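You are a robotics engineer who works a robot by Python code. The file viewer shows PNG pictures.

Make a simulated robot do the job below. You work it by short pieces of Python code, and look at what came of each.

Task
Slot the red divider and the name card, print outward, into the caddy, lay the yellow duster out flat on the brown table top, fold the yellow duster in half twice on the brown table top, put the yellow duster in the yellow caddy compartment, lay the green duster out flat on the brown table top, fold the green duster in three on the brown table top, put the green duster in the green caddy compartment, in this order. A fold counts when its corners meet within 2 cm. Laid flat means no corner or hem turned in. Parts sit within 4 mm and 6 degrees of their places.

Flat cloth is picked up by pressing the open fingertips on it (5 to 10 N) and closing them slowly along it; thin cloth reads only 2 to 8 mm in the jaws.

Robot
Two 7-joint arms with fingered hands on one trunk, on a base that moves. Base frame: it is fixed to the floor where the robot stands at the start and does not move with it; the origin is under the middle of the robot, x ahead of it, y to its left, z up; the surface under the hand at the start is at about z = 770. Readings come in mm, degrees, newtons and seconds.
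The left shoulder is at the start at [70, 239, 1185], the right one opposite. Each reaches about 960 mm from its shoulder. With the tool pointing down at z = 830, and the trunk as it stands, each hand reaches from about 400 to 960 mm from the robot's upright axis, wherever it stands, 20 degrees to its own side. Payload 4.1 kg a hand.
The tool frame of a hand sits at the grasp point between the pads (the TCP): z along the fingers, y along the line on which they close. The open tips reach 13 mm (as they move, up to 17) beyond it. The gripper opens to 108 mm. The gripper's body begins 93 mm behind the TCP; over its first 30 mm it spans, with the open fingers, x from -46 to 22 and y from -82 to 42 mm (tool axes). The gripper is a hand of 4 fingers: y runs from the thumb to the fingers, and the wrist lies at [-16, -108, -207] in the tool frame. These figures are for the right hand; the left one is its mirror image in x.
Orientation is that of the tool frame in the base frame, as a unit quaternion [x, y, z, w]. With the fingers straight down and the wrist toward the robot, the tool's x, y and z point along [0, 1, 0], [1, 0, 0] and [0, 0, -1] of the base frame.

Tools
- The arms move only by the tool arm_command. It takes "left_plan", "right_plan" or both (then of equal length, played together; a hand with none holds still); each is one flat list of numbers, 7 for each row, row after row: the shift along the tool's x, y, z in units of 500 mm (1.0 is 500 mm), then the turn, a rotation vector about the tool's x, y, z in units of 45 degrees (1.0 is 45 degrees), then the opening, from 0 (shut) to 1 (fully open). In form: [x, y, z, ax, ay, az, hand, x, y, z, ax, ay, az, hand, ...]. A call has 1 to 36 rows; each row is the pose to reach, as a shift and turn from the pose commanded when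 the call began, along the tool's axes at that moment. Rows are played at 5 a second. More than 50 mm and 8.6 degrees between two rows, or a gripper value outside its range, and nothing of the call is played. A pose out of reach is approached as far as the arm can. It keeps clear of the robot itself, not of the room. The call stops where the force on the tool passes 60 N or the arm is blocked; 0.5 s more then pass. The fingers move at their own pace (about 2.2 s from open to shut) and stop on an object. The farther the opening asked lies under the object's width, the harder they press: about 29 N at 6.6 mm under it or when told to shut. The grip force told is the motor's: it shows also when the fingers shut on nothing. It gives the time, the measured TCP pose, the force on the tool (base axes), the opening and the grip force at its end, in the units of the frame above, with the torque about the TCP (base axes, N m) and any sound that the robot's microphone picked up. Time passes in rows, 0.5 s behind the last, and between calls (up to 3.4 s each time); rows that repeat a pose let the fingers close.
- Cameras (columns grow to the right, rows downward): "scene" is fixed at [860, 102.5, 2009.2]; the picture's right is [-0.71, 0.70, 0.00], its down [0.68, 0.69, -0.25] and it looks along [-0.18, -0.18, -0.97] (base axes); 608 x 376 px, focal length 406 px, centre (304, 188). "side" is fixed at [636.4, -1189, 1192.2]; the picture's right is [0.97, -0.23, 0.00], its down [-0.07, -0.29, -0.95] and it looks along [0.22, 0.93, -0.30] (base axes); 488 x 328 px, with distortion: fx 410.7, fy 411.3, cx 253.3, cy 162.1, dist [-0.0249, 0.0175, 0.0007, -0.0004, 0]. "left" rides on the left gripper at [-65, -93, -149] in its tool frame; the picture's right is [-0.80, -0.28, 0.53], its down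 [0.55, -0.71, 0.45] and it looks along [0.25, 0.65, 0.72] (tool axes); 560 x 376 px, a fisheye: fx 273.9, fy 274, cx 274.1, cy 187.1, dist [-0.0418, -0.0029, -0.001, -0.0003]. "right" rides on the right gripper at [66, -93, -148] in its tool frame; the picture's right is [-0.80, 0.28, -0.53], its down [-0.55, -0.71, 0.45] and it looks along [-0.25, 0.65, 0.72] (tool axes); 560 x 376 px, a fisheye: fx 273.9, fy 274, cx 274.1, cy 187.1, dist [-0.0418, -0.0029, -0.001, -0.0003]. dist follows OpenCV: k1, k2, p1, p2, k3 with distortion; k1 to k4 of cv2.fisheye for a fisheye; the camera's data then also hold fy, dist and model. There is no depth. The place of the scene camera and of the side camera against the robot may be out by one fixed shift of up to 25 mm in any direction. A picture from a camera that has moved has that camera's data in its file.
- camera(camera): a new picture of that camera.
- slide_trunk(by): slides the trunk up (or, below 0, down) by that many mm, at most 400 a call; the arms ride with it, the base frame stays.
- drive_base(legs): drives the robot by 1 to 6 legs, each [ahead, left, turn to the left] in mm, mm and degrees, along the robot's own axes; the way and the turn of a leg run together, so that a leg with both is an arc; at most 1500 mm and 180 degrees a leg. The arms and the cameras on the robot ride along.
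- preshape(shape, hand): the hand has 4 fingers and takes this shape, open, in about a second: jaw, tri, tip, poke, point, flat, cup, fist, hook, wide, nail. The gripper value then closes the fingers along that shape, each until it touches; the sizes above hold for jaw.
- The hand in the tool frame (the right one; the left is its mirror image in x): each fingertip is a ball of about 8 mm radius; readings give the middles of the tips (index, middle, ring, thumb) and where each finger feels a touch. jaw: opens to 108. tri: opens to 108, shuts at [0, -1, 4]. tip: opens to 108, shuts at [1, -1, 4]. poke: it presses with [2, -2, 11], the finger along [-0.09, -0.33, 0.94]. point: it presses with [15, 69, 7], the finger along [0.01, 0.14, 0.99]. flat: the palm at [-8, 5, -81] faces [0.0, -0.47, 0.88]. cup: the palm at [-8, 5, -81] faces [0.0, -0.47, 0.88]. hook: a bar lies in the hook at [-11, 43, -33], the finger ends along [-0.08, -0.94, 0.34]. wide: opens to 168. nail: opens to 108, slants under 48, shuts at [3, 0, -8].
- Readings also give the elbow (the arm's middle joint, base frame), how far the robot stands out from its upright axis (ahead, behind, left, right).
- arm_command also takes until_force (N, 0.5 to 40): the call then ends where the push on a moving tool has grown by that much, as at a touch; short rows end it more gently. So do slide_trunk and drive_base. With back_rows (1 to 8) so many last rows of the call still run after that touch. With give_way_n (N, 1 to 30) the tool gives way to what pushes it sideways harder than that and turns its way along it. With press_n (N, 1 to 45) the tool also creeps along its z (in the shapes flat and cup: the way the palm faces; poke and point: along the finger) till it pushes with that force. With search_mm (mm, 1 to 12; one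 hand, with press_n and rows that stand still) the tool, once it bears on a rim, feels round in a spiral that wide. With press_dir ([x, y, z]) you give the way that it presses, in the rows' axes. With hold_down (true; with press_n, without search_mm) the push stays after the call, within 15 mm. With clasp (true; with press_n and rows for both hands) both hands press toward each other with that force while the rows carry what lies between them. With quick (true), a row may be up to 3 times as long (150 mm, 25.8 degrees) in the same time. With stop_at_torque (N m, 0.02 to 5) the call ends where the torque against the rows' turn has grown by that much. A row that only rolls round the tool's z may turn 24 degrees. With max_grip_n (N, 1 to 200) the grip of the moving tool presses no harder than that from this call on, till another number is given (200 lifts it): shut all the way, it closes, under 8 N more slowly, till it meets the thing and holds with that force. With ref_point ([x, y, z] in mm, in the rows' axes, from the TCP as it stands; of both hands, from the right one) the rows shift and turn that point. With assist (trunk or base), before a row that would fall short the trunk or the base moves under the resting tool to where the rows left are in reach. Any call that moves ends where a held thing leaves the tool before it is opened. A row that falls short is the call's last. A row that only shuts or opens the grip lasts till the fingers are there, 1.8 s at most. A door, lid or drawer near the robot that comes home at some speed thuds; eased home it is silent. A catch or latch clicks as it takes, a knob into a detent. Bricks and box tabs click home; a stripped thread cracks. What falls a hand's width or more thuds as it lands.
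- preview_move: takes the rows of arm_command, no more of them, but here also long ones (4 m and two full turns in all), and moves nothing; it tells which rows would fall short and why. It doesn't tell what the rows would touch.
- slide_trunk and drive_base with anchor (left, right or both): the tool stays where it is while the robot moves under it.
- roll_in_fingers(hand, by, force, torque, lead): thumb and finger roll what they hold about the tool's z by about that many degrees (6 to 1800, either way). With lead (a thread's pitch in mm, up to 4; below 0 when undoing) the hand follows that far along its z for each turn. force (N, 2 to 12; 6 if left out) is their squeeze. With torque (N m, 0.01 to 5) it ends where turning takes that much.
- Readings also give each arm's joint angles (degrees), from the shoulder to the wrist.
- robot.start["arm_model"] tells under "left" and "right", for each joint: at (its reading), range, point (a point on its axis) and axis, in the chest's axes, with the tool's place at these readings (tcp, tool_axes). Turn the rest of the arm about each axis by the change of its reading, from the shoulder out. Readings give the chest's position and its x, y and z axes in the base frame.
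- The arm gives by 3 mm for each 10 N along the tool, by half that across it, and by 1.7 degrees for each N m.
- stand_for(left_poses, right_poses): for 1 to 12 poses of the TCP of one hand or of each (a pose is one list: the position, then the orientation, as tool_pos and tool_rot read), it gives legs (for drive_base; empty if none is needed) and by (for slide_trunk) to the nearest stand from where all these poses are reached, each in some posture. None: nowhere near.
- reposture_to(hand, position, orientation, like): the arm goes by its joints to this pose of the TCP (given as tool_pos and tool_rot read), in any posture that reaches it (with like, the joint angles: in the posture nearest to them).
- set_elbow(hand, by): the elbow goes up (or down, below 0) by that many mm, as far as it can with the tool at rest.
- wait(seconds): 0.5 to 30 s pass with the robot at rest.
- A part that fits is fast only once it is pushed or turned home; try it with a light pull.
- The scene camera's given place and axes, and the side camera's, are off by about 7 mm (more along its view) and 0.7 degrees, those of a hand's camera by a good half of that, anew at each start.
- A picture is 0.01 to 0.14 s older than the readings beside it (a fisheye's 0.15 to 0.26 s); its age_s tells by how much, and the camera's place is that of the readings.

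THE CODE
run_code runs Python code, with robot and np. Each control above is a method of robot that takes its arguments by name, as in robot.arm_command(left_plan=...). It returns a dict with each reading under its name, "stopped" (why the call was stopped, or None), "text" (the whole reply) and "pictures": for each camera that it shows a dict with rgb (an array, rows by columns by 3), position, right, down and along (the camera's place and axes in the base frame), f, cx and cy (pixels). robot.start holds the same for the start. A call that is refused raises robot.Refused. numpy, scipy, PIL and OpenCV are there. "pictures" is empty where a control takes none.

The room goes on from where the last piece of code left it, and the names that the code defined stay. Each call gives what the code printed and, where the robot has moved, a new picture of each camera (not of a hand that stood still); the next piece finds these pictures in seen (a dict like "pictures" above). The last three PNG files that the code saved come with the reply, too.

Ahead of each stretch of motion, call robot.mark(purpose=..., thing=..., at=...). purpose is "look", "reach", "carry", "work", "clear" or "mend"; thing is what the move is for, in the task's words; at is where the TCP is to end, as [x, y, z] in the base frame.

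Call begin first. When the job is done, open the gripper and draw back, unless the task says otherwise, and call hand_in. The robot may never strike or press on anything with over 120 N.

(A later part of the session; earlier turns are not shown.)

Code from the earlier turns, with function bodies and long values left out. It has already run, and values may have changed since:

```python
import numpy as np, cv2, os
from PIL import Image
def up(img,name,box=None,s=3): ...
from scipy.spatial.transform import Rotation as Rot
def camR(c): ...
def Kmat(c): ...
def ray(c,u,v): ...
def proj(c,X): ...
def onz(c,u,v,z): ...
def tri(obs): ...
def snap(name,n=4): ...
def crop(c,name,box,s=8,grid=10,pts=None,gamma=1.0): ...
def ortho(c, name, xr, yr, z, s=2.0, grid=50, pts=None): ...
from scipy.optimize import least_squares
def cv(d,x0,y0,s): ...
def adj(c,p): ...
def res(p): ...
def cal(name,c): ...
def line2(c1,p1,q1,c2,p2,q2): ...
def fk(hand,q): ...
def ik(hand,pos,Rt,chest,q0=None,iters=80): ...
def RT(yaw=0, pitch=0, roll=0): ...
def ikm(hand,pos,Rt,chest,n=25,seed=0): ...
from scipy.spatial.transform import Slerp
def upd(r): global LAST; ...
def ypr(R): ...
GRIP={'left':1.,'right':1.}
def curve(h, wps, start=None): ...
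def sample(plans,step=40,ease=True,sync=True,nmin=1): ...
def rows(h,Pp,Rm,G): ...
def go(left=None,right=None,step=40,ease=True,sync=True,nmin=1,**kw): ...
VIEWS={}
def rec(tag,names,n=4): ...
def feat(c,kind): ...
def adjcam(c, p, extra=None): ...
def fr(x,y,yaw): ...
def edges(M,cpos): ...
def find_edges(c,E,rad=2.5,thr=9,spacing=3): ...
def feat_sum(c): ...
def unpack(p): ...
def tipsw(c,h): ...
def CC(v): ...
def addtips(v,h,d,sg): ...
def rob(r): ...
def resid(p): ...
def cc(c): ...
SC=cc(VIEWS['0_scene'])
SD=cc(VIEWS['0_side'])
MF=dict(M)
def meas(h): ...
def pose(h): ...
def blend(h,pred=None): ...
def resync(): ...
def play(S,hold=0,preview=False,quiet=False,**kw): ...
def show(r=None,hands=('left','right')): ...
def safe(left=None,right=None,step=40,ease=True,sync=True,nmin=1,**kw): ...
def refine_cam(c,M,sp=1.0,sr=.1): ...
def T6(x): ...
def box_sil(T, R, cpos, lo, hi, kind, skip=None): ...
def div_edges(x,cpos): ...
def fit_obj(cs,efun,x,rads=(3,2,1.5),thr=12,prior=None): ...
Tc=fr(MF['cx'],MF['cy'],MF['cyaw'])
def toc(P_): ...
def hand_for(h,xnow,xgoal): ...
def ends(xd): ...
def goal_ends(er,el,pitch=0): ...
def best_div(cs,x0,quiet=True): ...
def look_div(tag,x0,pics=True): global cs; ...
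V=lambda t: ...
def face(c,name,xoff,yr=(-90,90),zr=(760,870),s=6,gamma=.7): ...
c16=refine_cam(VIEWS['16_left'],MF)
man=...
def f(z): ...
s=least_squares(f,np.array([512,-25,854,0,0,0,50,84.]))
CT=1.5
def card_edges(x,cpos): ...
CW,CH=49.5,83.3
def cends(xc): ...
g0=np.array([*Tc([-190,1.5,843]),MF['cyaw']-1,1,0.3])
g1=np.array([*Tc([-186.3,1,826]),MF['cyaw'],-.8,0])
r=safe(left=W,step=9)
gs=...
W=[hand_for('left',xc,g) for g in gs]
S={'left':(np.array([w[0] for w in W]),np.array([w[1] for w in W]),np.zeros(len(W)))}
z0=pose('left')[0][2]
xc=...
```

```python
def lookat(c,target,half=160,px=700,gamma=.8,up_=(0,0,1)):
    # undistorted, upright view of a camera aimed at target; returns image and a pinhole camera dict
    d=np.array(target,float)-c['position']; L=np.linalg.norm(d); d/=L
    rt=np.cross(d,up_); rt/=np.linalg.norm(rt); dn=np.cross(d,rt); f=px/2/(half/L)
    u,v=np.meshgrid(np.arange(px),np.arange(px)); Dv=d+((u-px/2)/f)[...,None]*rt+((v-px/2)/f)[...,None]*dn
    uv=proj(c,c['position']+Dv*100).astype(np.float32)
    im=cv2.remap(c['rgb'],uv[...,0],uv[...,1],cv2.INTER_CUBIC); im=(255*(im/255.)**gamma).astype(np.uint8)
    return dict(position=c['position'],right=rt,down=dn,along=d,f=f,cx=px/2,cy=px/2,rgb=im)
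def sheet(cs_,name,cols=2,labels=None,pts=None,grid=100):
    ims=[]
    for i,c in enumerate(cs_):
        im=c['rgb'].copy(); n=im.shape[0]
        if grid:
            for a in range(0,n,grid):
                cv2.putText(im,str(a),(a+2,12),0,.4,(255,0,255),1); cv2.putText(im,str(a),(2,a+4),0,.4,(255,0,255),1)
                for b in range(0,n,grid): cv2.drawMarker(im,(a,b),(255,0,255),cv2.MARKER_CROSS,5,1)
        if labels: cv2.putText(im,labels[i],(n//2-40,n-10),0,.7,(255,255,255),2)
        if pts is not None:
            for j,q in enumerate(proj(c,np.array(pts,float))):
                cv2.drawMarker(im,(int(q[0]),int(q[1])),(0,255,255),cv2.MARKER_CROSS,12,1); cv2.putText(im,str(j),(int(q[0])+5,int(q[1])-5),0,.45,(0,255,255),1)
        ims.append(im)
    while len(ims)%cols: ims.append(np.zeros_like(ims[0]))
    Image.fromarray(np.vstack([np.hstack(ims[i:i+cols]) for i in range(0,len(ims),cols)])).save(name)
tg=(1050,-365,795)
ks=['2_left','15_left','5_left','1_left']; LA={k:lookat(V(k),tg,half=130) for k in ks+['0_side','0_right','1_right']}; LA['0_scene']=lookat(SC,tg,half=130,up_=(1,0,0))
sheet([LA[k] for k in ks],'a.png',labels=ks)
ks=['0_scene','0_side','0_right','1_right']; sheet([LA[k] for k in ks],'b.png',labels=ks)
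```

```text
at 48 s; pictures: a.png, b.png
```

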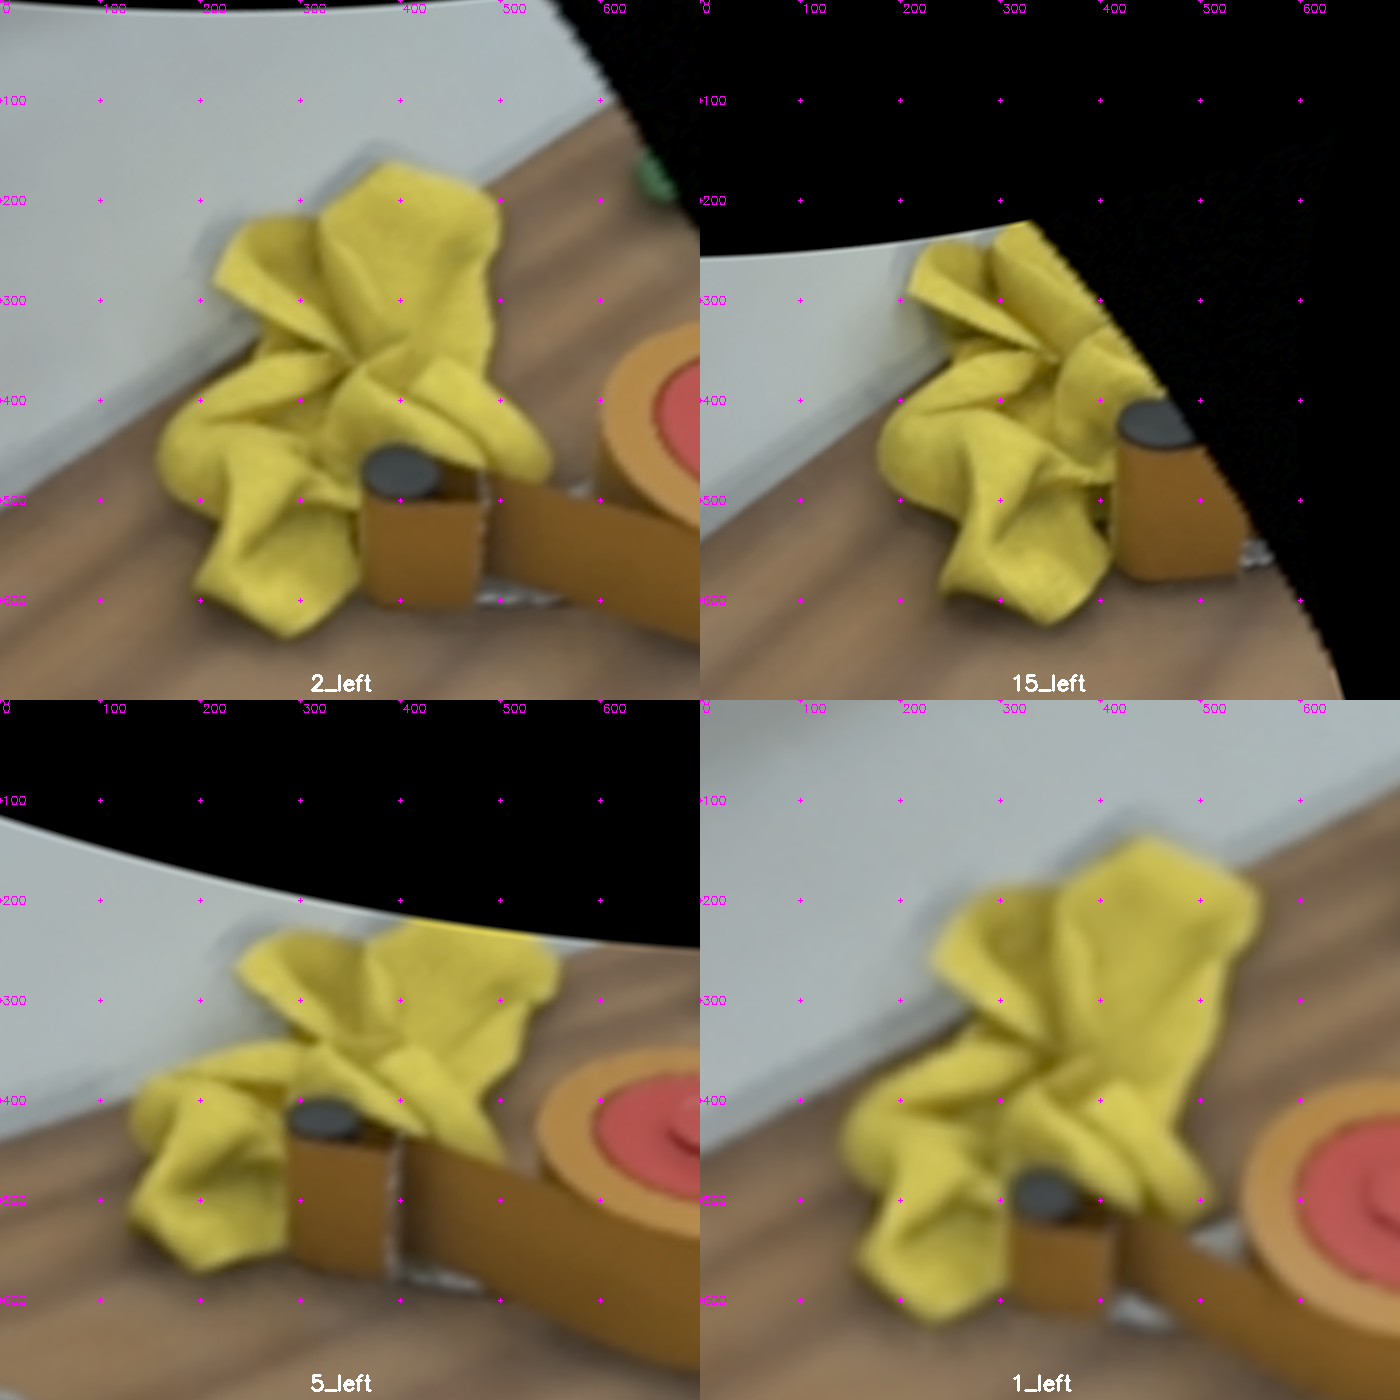

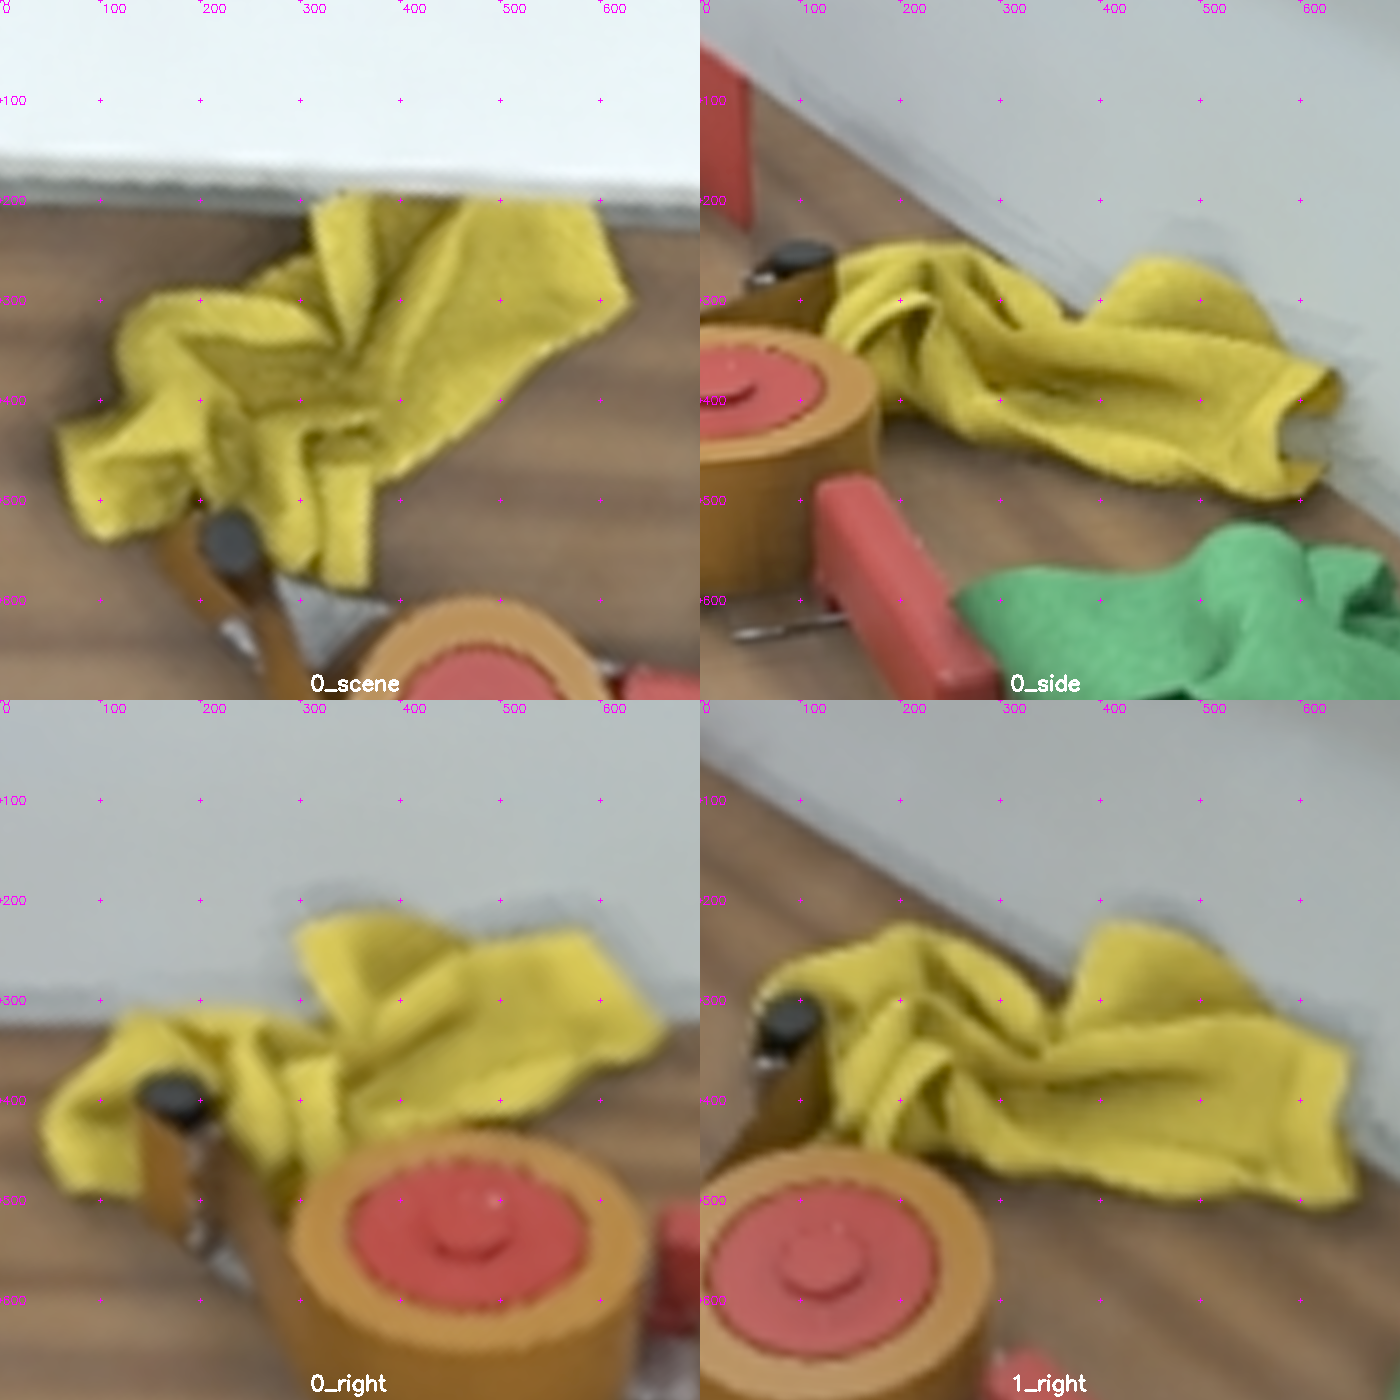

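```python
def T3(d): 
    X,res=tri([(LA[k],*uv) for k,uv in d.items()]); print(X.round(1),np.round(res).astype(int).tolist()); return X
T3({'0_scene':(55,428),'2_left':(193,580),'15_left':(240,590),'5_left':(130,510),'1_left':(157,560)})
T3({'0_scene':(100,540),'2_left':(290,637),'15_left':(347,625),'5_left':(200,570),'1_left':(235,622)})
T3({'0_scene':(195,445),'2_left':(305,490),'15_left':(350,475),'5_left':(245,440),'1_left':(250,500)})
T3({'0_scene':(165,395),'2_left':(235,440),'15_left':(270,425),'5_left':(195,395),'1_left':(205,455)})
print('roller');T3({'0_scene':(232,545),'2_left':(401,470),'15_left':(460,423),'5_left':(323,418),'0_side':(100,258)})
print('tape corner');T3({'0_scene':(160,545),'2_left':(365,595),'15_left':(417,570),'5_left':(290,560)})
print('flap');T3({'0_scene':(370,465),'2_left':(450,362),'0_side':(230,297),'1_right':(250,350),'0_right':(335,360)})
print('far lobe');T3({'0_scene':(630,298),'2_left':(495,210),'0_side':(580,490),'1_right':(650,500),'0_right':(665,330)})
print('far lobe top');T3({'2_left':(390,165),'0_side':(635,372),'1_right':(650,350),'0_right':(590,235)})
print('wall flap');T3({'2_left':(215,280),'15_left':(210,290),'1_right':(405,225),'0_right':(297,235)})
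def bb(c):
    im=c['rgb'].astype(int); return im
print('table z check',tri([(V('16_left'),243.3,355.5),(SC,390,210),(V('0_left'),493.5,212.5)]))
```

```text
[1017.  -257.8  781.3] [[6, 1], [2, 2], [-3, -8], [-2, 4], [-4, 3]]
[ 981.1 -267.8  778.1] [[-16, -10], [6, -5], [12, -4], [6, -1], [-2, 2]]
[1009.1 -299.   799. ] [[-10, 6], [-3, -1], [-10, -4], [2, 4], [13, -7]]
[1026.3 -287.4  814.3] [[4, 2], [2, 8], [0, 6], [-5, -4], [0, -7]]
roller
[ 973.8 -307.8  825.3] [[0, -3], [1, 0], [-1, 2], [2, -1], [-2, 0]]
tape corner
[ 978.2 -297.4  773.4] [[-3, -4], [2, -1], [4, 6], [1, -5]]
flap
[1002.7 -361.2  822.6] [[-2, 4], [-6, -8], [-2, 3], [-1, 3], [1, -1]]
far lobe
[1077.6 -485.8  785.5] [[1, 2], [0, 1], [2, -1], [0, -6], [2, 5]]
far lobe top
[1114.  -456.1  808.8] [[-2, -4], [-6, 2], [4, 5], [-4, -2]]
wall flap
[1099.9 -344.4  814. ] [[0, -2], [-2, 1], [-3, -1], [3, 2]]
table z check (array([472.26898753, 145.87330643, 761.15147714]), [array([1.1, 1.1]), array([0.4, 0.5]), array([-0. , -1.3])])
at 48 s; pictures: none, as the robot has not moved
```

```python
p0,R_=pose('left')
robot.mark(purpose='clear',thing='name card',at=(p0+[0,0,35]).tolist())
go(left=[(p0,R_,.22)],quiet=True,max_grip_n=16)
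robot.mark(purpose='reach',thing='yellow duster',at=[1000,-268,850])
w=[(p0+[0,0,18],R_,.25),(p0+[3,-3,42],None,.3),((640,-110,935),RT(0,0),.4),((860,-235,915),RT(-8,0),.5),((1000,-268,850),RT(-10,0),.5)]
go(left=[((1000,-268,850),RT(-10,0),.5),((1003,-268,784),RT(-10,0),.5)],preview=True)
safe(left=w,step=42)
rec('19',['left','scene'])
up(VIEWS['19_left']['rgb'],'a.png',s=3)
```

```text
preview: 23 rows; every row is in reach
preview: 17 rows; every row is in reach
t 53.6 stopped None
  left [1002.9 -271.9  850.8] est [1002.9 -271.9  850.8] ypr [-9.8 -0.1 -0.3] F [0.2, -0.3, 0.5] M [0.02, -0.02, -0.03] w 52.8 g 0.1 q [54, 30, -51, 56, -136, 48, -153] elb [629, -46, 1135]
  > left joints allow a turn about the tool's z of: [10.0, -80.0]
at 54 s; pictures: scene, left, side, a.png
```

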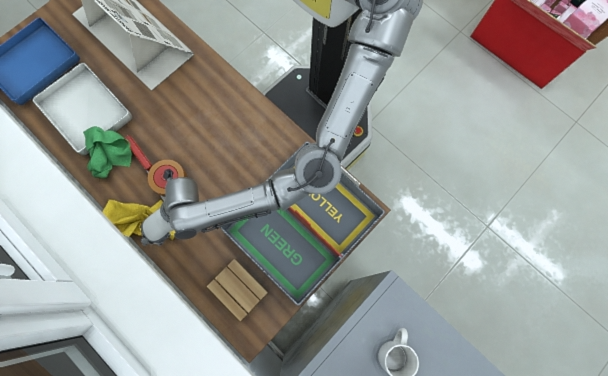

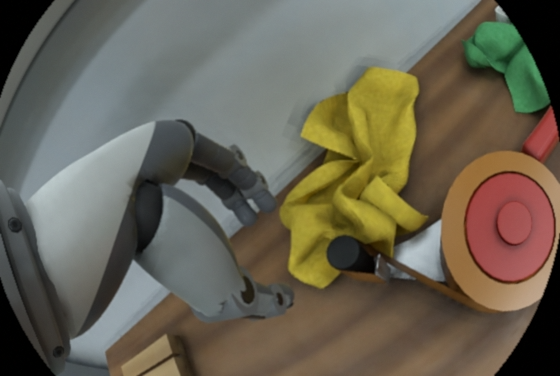

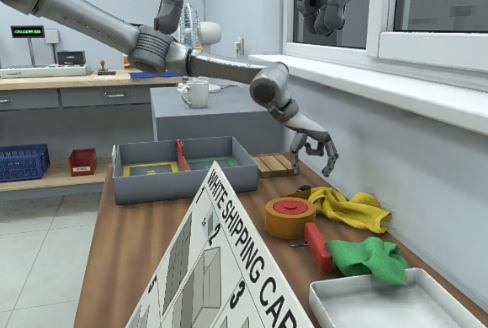

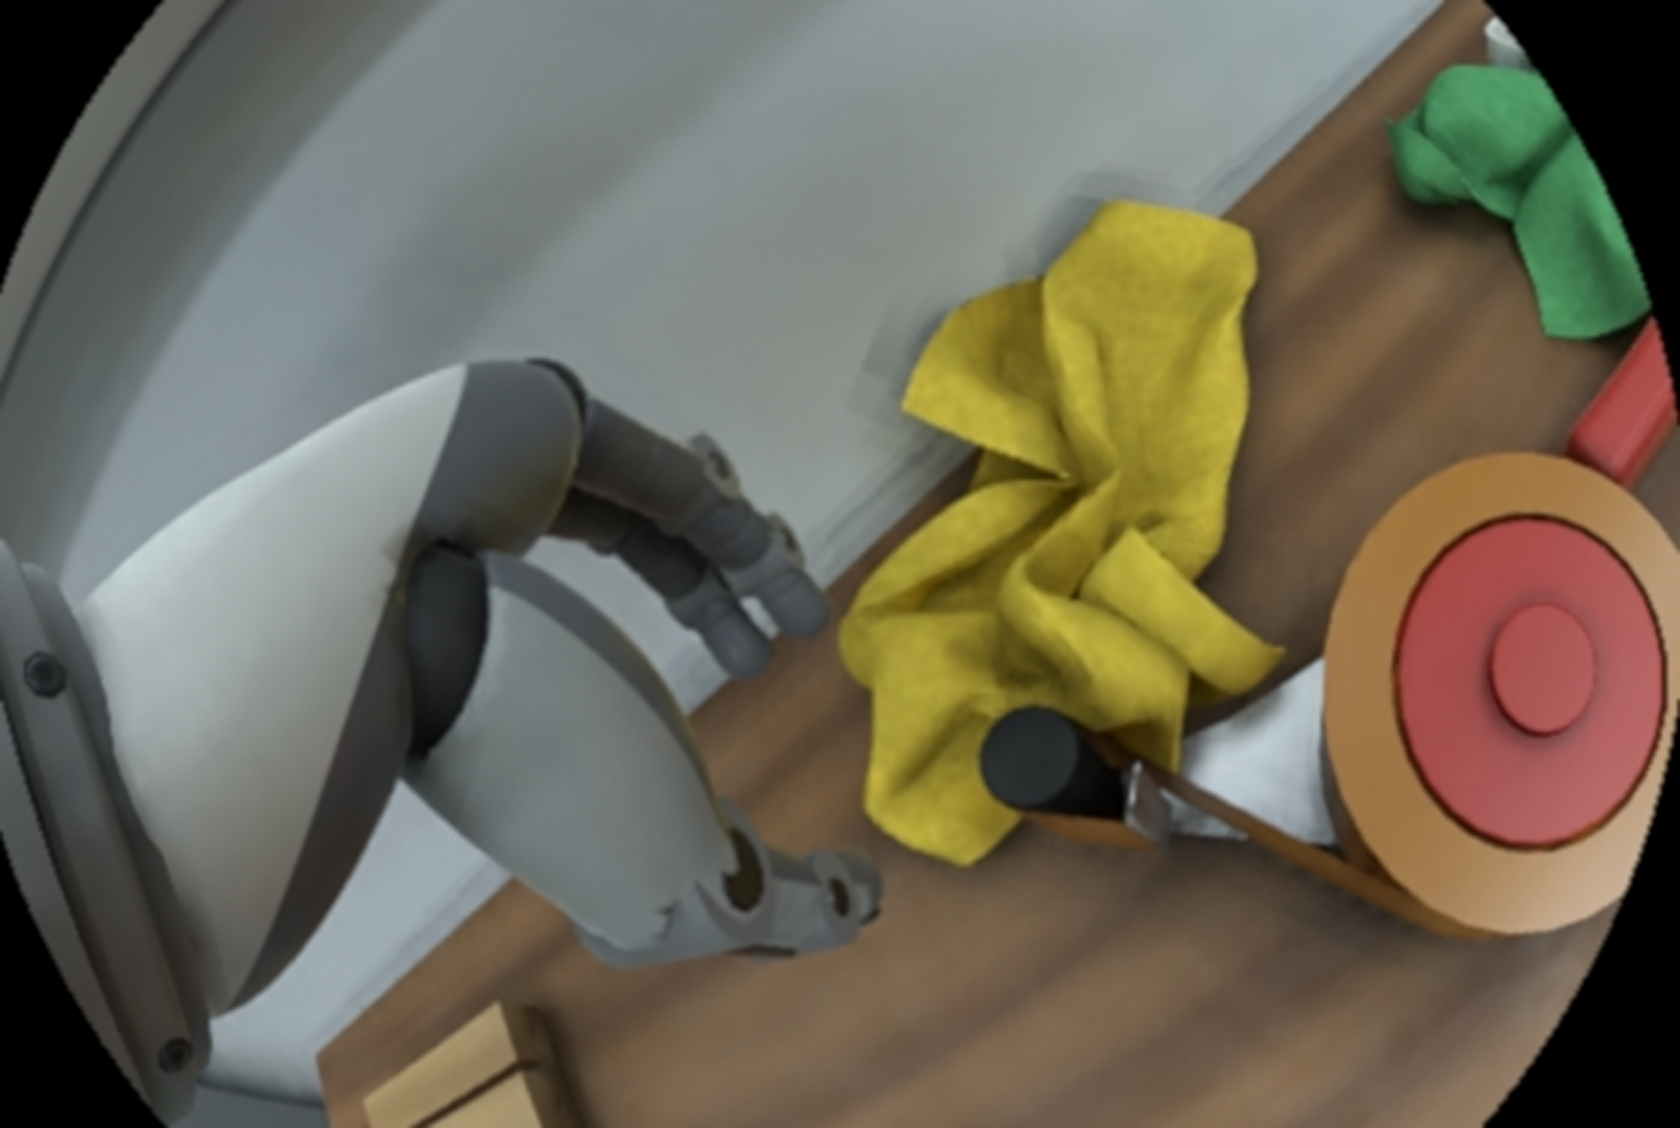

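```python
LA['19_left']=lookat(V('19_left'),(1050,-365,795),half=130,px=1300,up_=(1,0,0))
sheet([LA['19_left']],'a.png',cols=1)
```

```text
at 54 s; pictures: a.png
```

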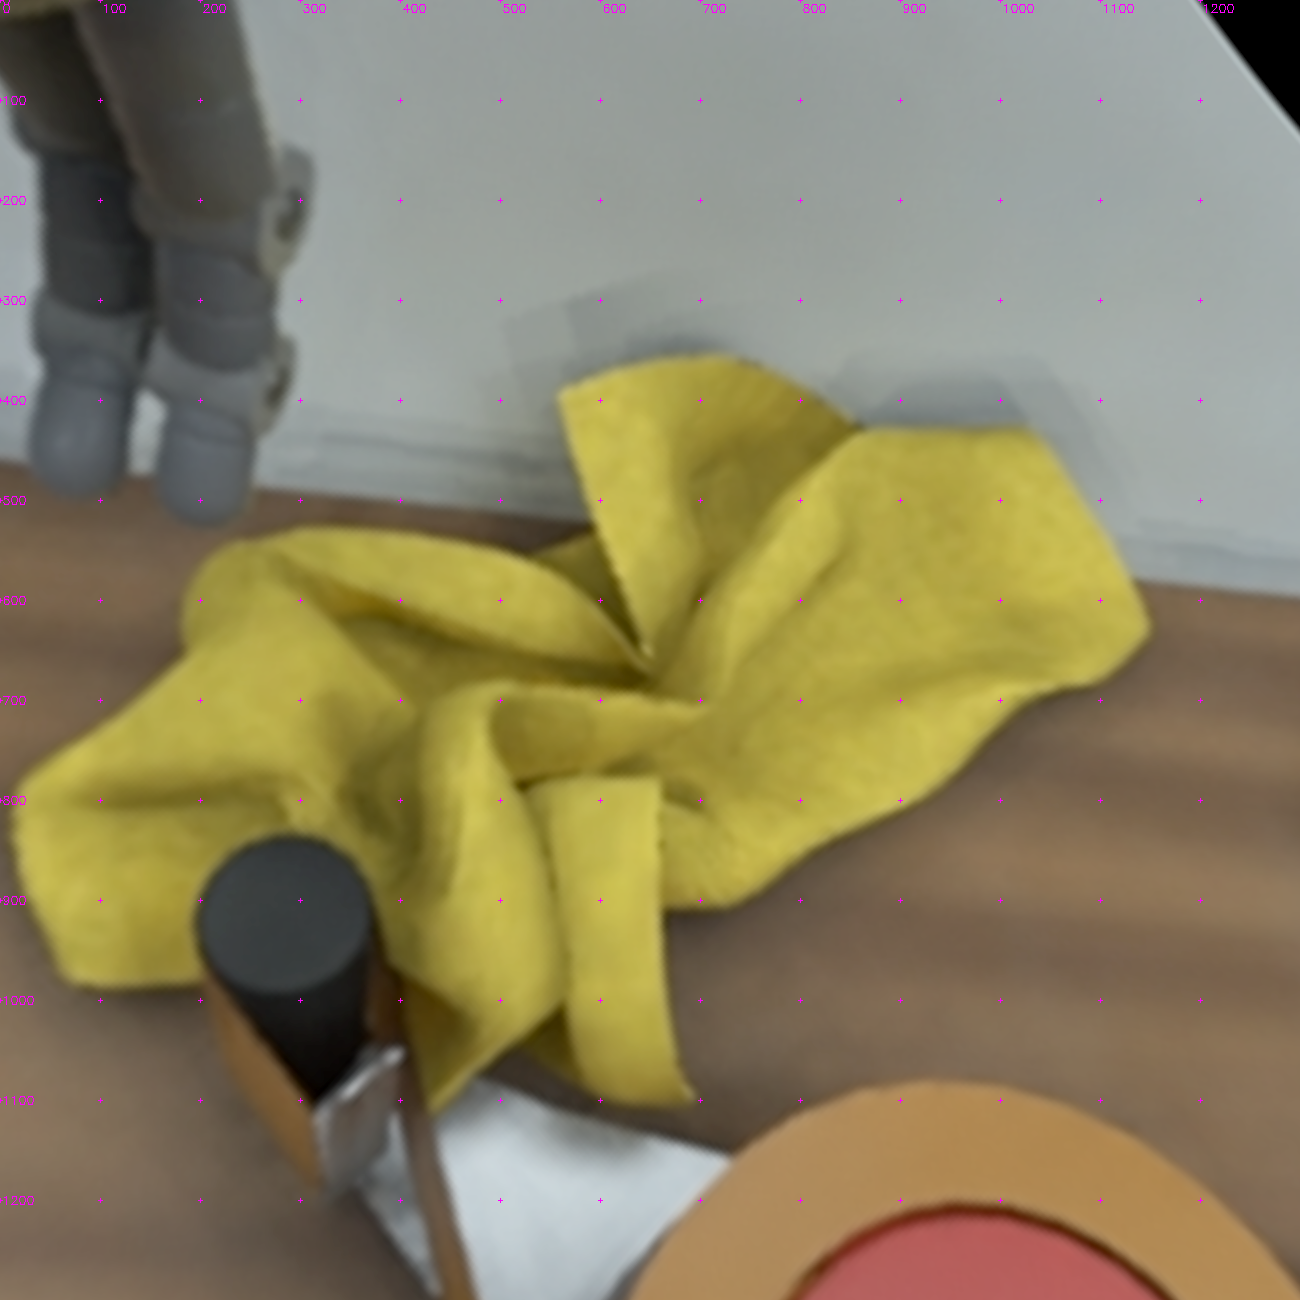

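```python
def down(targets,force=4,fast_to=None,step=4.5,quiet=False):
    # targets: {hand:(pos,R,grip)}; straight line, ends at touch
    n=int(np.ceil(max(np.linalg.norm(np.array(t[0])-pose(h)[0]) for h,t in targets.items())/step)); S={}
    for h,(pp,R,g) in targets.items():
        p0,Rs=pose(h); s=np.arange(1,n+1)/n
        S[h]=(p0+(np.array(pp)-p0)*s[:,None],Slerp([0,1],Rot.from_matrix([Rs,R]))(s).as_matrix(),GRIP[h]+(g-GRIP[h])*s)
    return play(S,until_force=force,quiet=quiet)
def pinch(hands,press=6,n=8,hold=3,grip=16,**kw):
    S={}
    for h in hands:
        p0,Rs=pose(h); G=np.r_[GRIP[h],GRIP[h],np.linspace(GRIP[h],0,n+1)[1:],np.zeros(hold)]
        S[h]=(np.array([p0]*len(G)),np.array([Rs]*len(G)),G)
    return play(S,press_n=press,max_grip_n=grip,**kw)
robot.mark(purpose='reach',thing='yellow duster',at=[1002,-269,786])
Ry=RT(-10,-1.5)
go(left=[((1002,-269,803),Ry,.5)],step=22,quiet=True)
down({'left':((1002,-269,779),Ry,.5)},force=3)
rec('20',['left'],2)
robot.mark(purpose='work',thing='yellow duster',at=[1002,-269,786])
pinch(['left'],press=5)
rec('21',['left','side'],2)
up(VIEWS['20_left']['rgb'],'a.png',s=2); up(VIEWS['21_left']['rgb'],'b.png',s=3)
```

```text
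t 57.4 stopped stopped in row 6 (left hand): the force on the tool changed by as much as was asked; the commanded pose now lies on the row's line, as far along as the tool got
  left [1001.7 -268.7  784.9] est [1001.7 -268.7  784.9] ypr [-10.1  -1.3  -0.1] F [0.2, 0.5, 1.7] M [-0.03, -0.02, 0.0] w 53.4 g 0.1 q [53, 24, -52, 43, -133, 39, -160] elb [631, -81, 1115]
  > left joints allow a turn about the tool's z of: [0.0, -60.0]
  > stopped in row 6 (left hand): the force on the tool changed by as much as was asked; the commanded pose now lies on the row's line, as far along as the tool got
t 61.9 stopped None
  left [1003.  -270.   782.2] est [1003.  -270.   782.2] ypr [-10.   -1.4  -0.4] F [0.67, -0.03, 4.53] M [-0.03, -0.09, -0.03] w 10.8 g 16.3 q [53, 24, -52, 42, -133, 39, -161] elb [627, -81, 1114]
  > left joints allow a turn about the tool's z of: [0.0, -60.0]
at 62 s; pictures: scene, left, side, a.png, b.png
```

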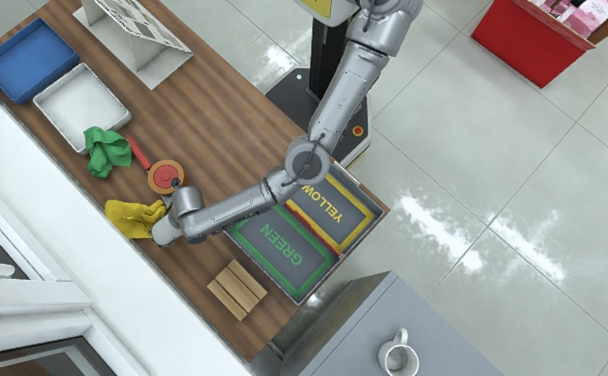

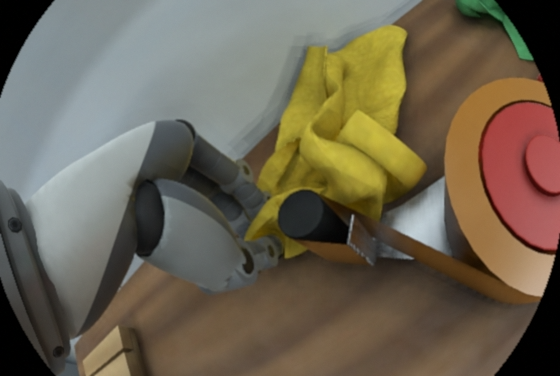

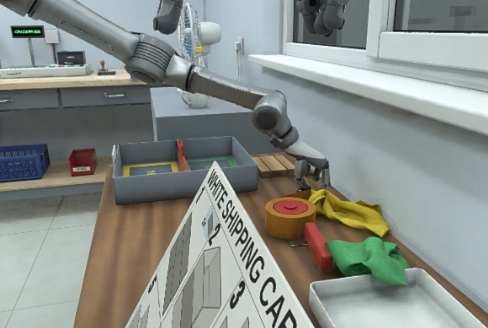

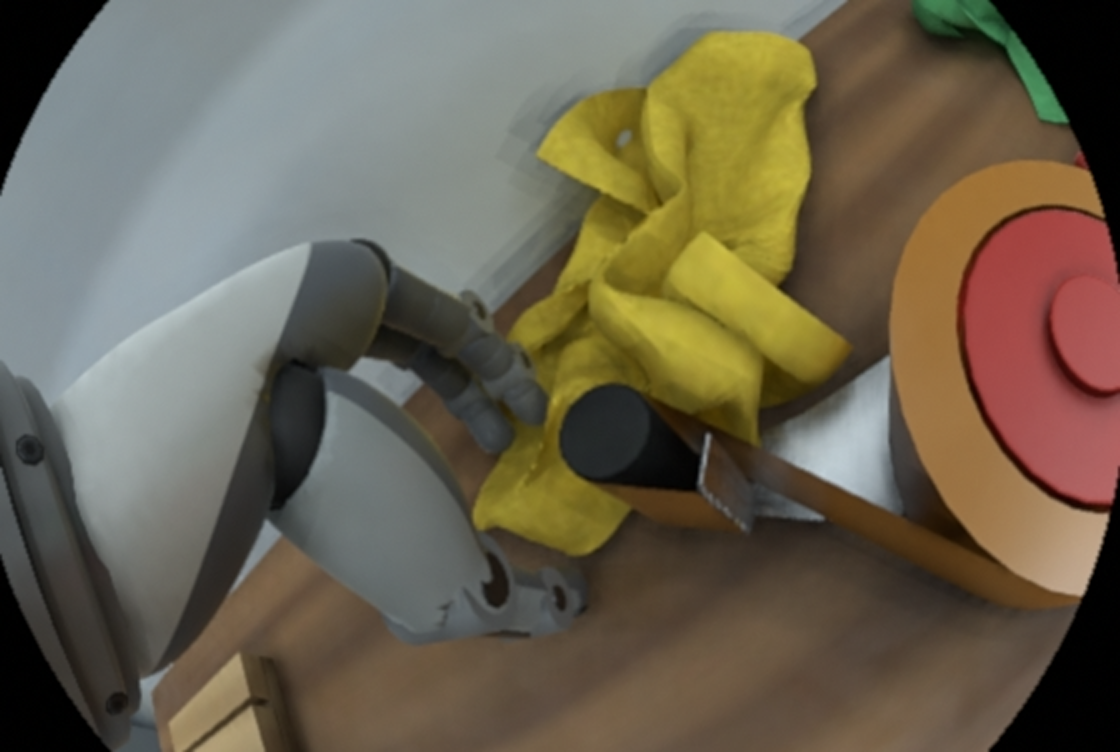

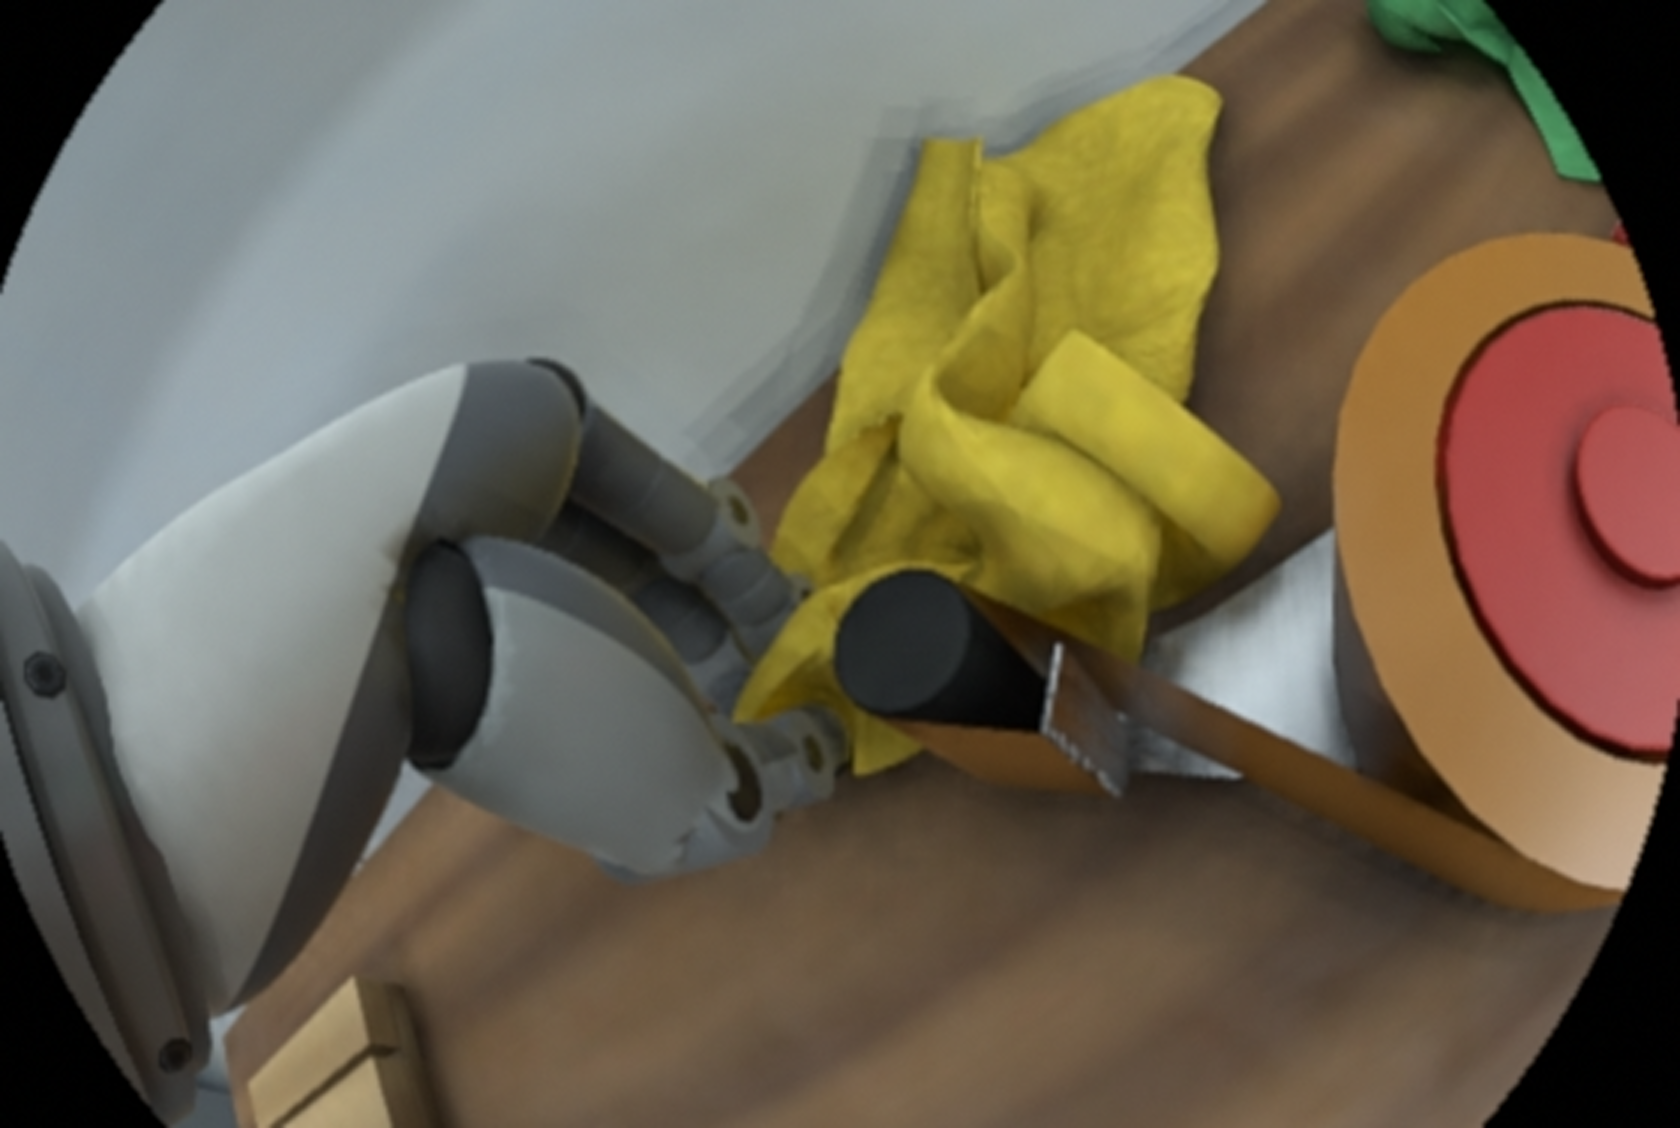

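```python
robot.mark(purpose='carry',thing='yellow duster',at=[760,-390,1170])
w=[((1003,-266,830),RT(-10,0)),((990,-262,920),RT(-12,0)),((978,-268,1050),RT(-16,0)),((970,-280,1170),RT(-20,0)),((900,-320,1205),RT(-25,0)),((760,-390,1170),RT(-35,0))]
safe(left=w,step=32,hold=2)
rec('22',['left','side','scene','right'],3)
def multi(tag,names,tg,half=220,px=750,name='a.png',pts=None,cols=2):
    for k in names: LA[tag+'_'+k]=lookat(V(tag+'_'+k),tg,half=half,px=px,up_=(0,0,1) if k!='scene' else (1,0,1))
    sheet([LA[tag+'_'+k] for k in names],name,cols=cols,labels=names,pts=pts)
multi('22',['side','right','scene','left'],(760,-390,1000))
```

```text
preview: 21 rows; every row is in reach
t 67.0 stopped None
  left [ 757.4 -391.5 1166.7] est [ 757.4 -391.5 1166.7] ypr [-35.1  -0.3   0.3] F [-0.34, -0.08, -0.08] M [-0.02, 0.0, 0.02] w 8.9 g 15.7 q [72, 43, -47, 114, -116, 85, -136] elb [661, 2, 1283]
  > left joints allow a turn about the tool's z of: [20.0, -350.0]
at 68 s; pictures: scene, left, side, a.png
```

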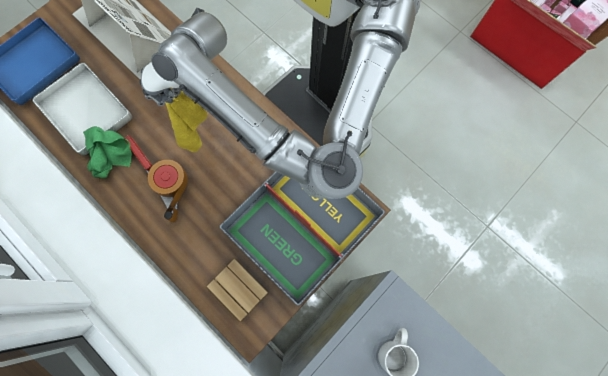

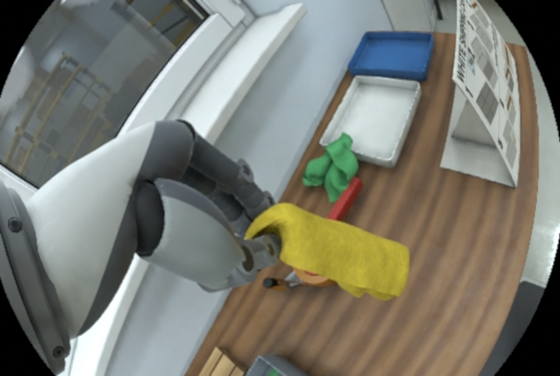

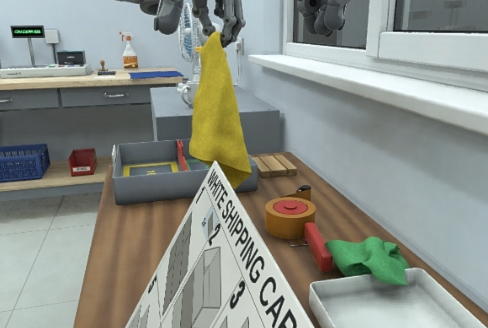

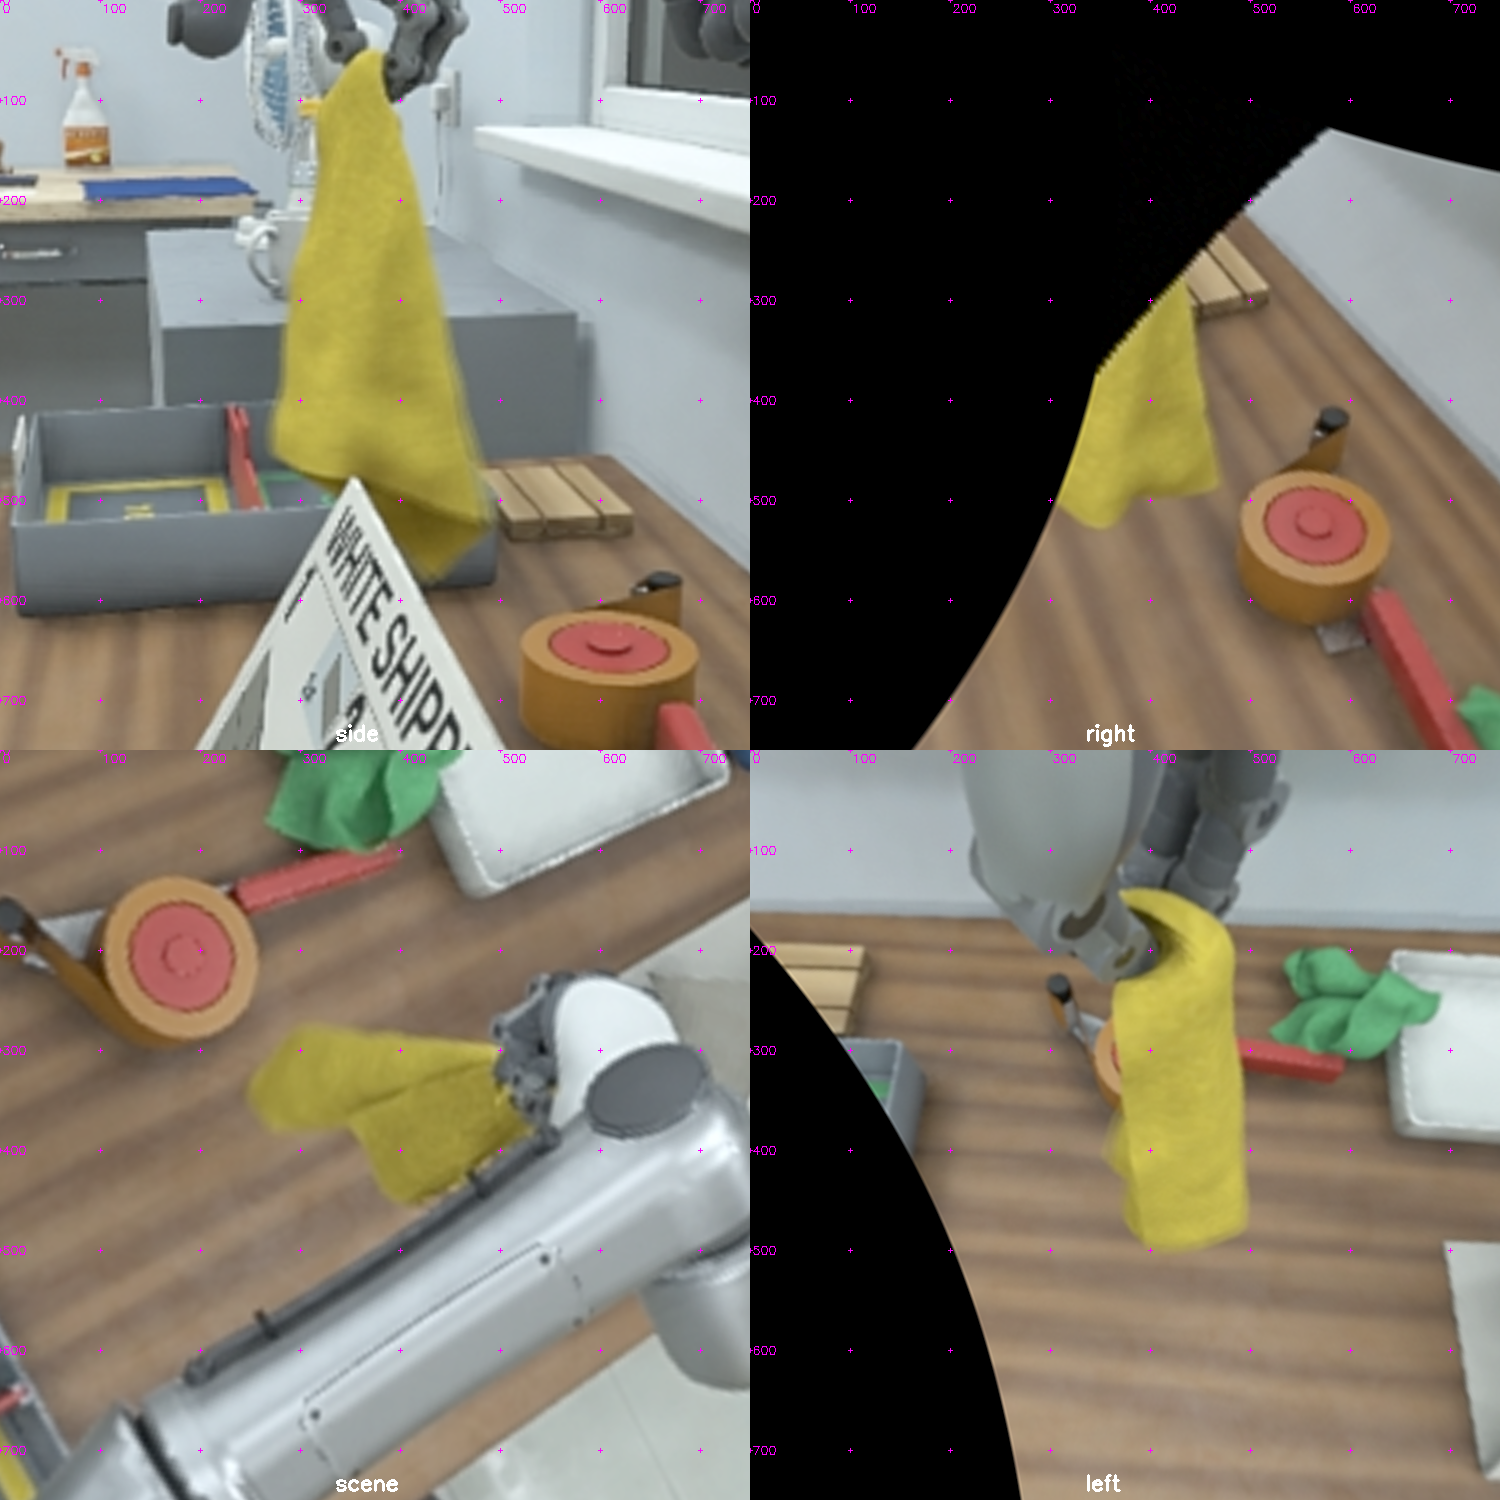

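```python
upd(robot.wait(seconds=2.0))
rec('23',['left','side','scene','right'],2)
multi('23',['side','right','scene','left'],(760,-390,980),half=200)
crop(VIEWS['23_side'],'b.png',(160,0,280,220),s=6)
```

```text
at 72 s; pictures: scene, side, a.png, b.png
```

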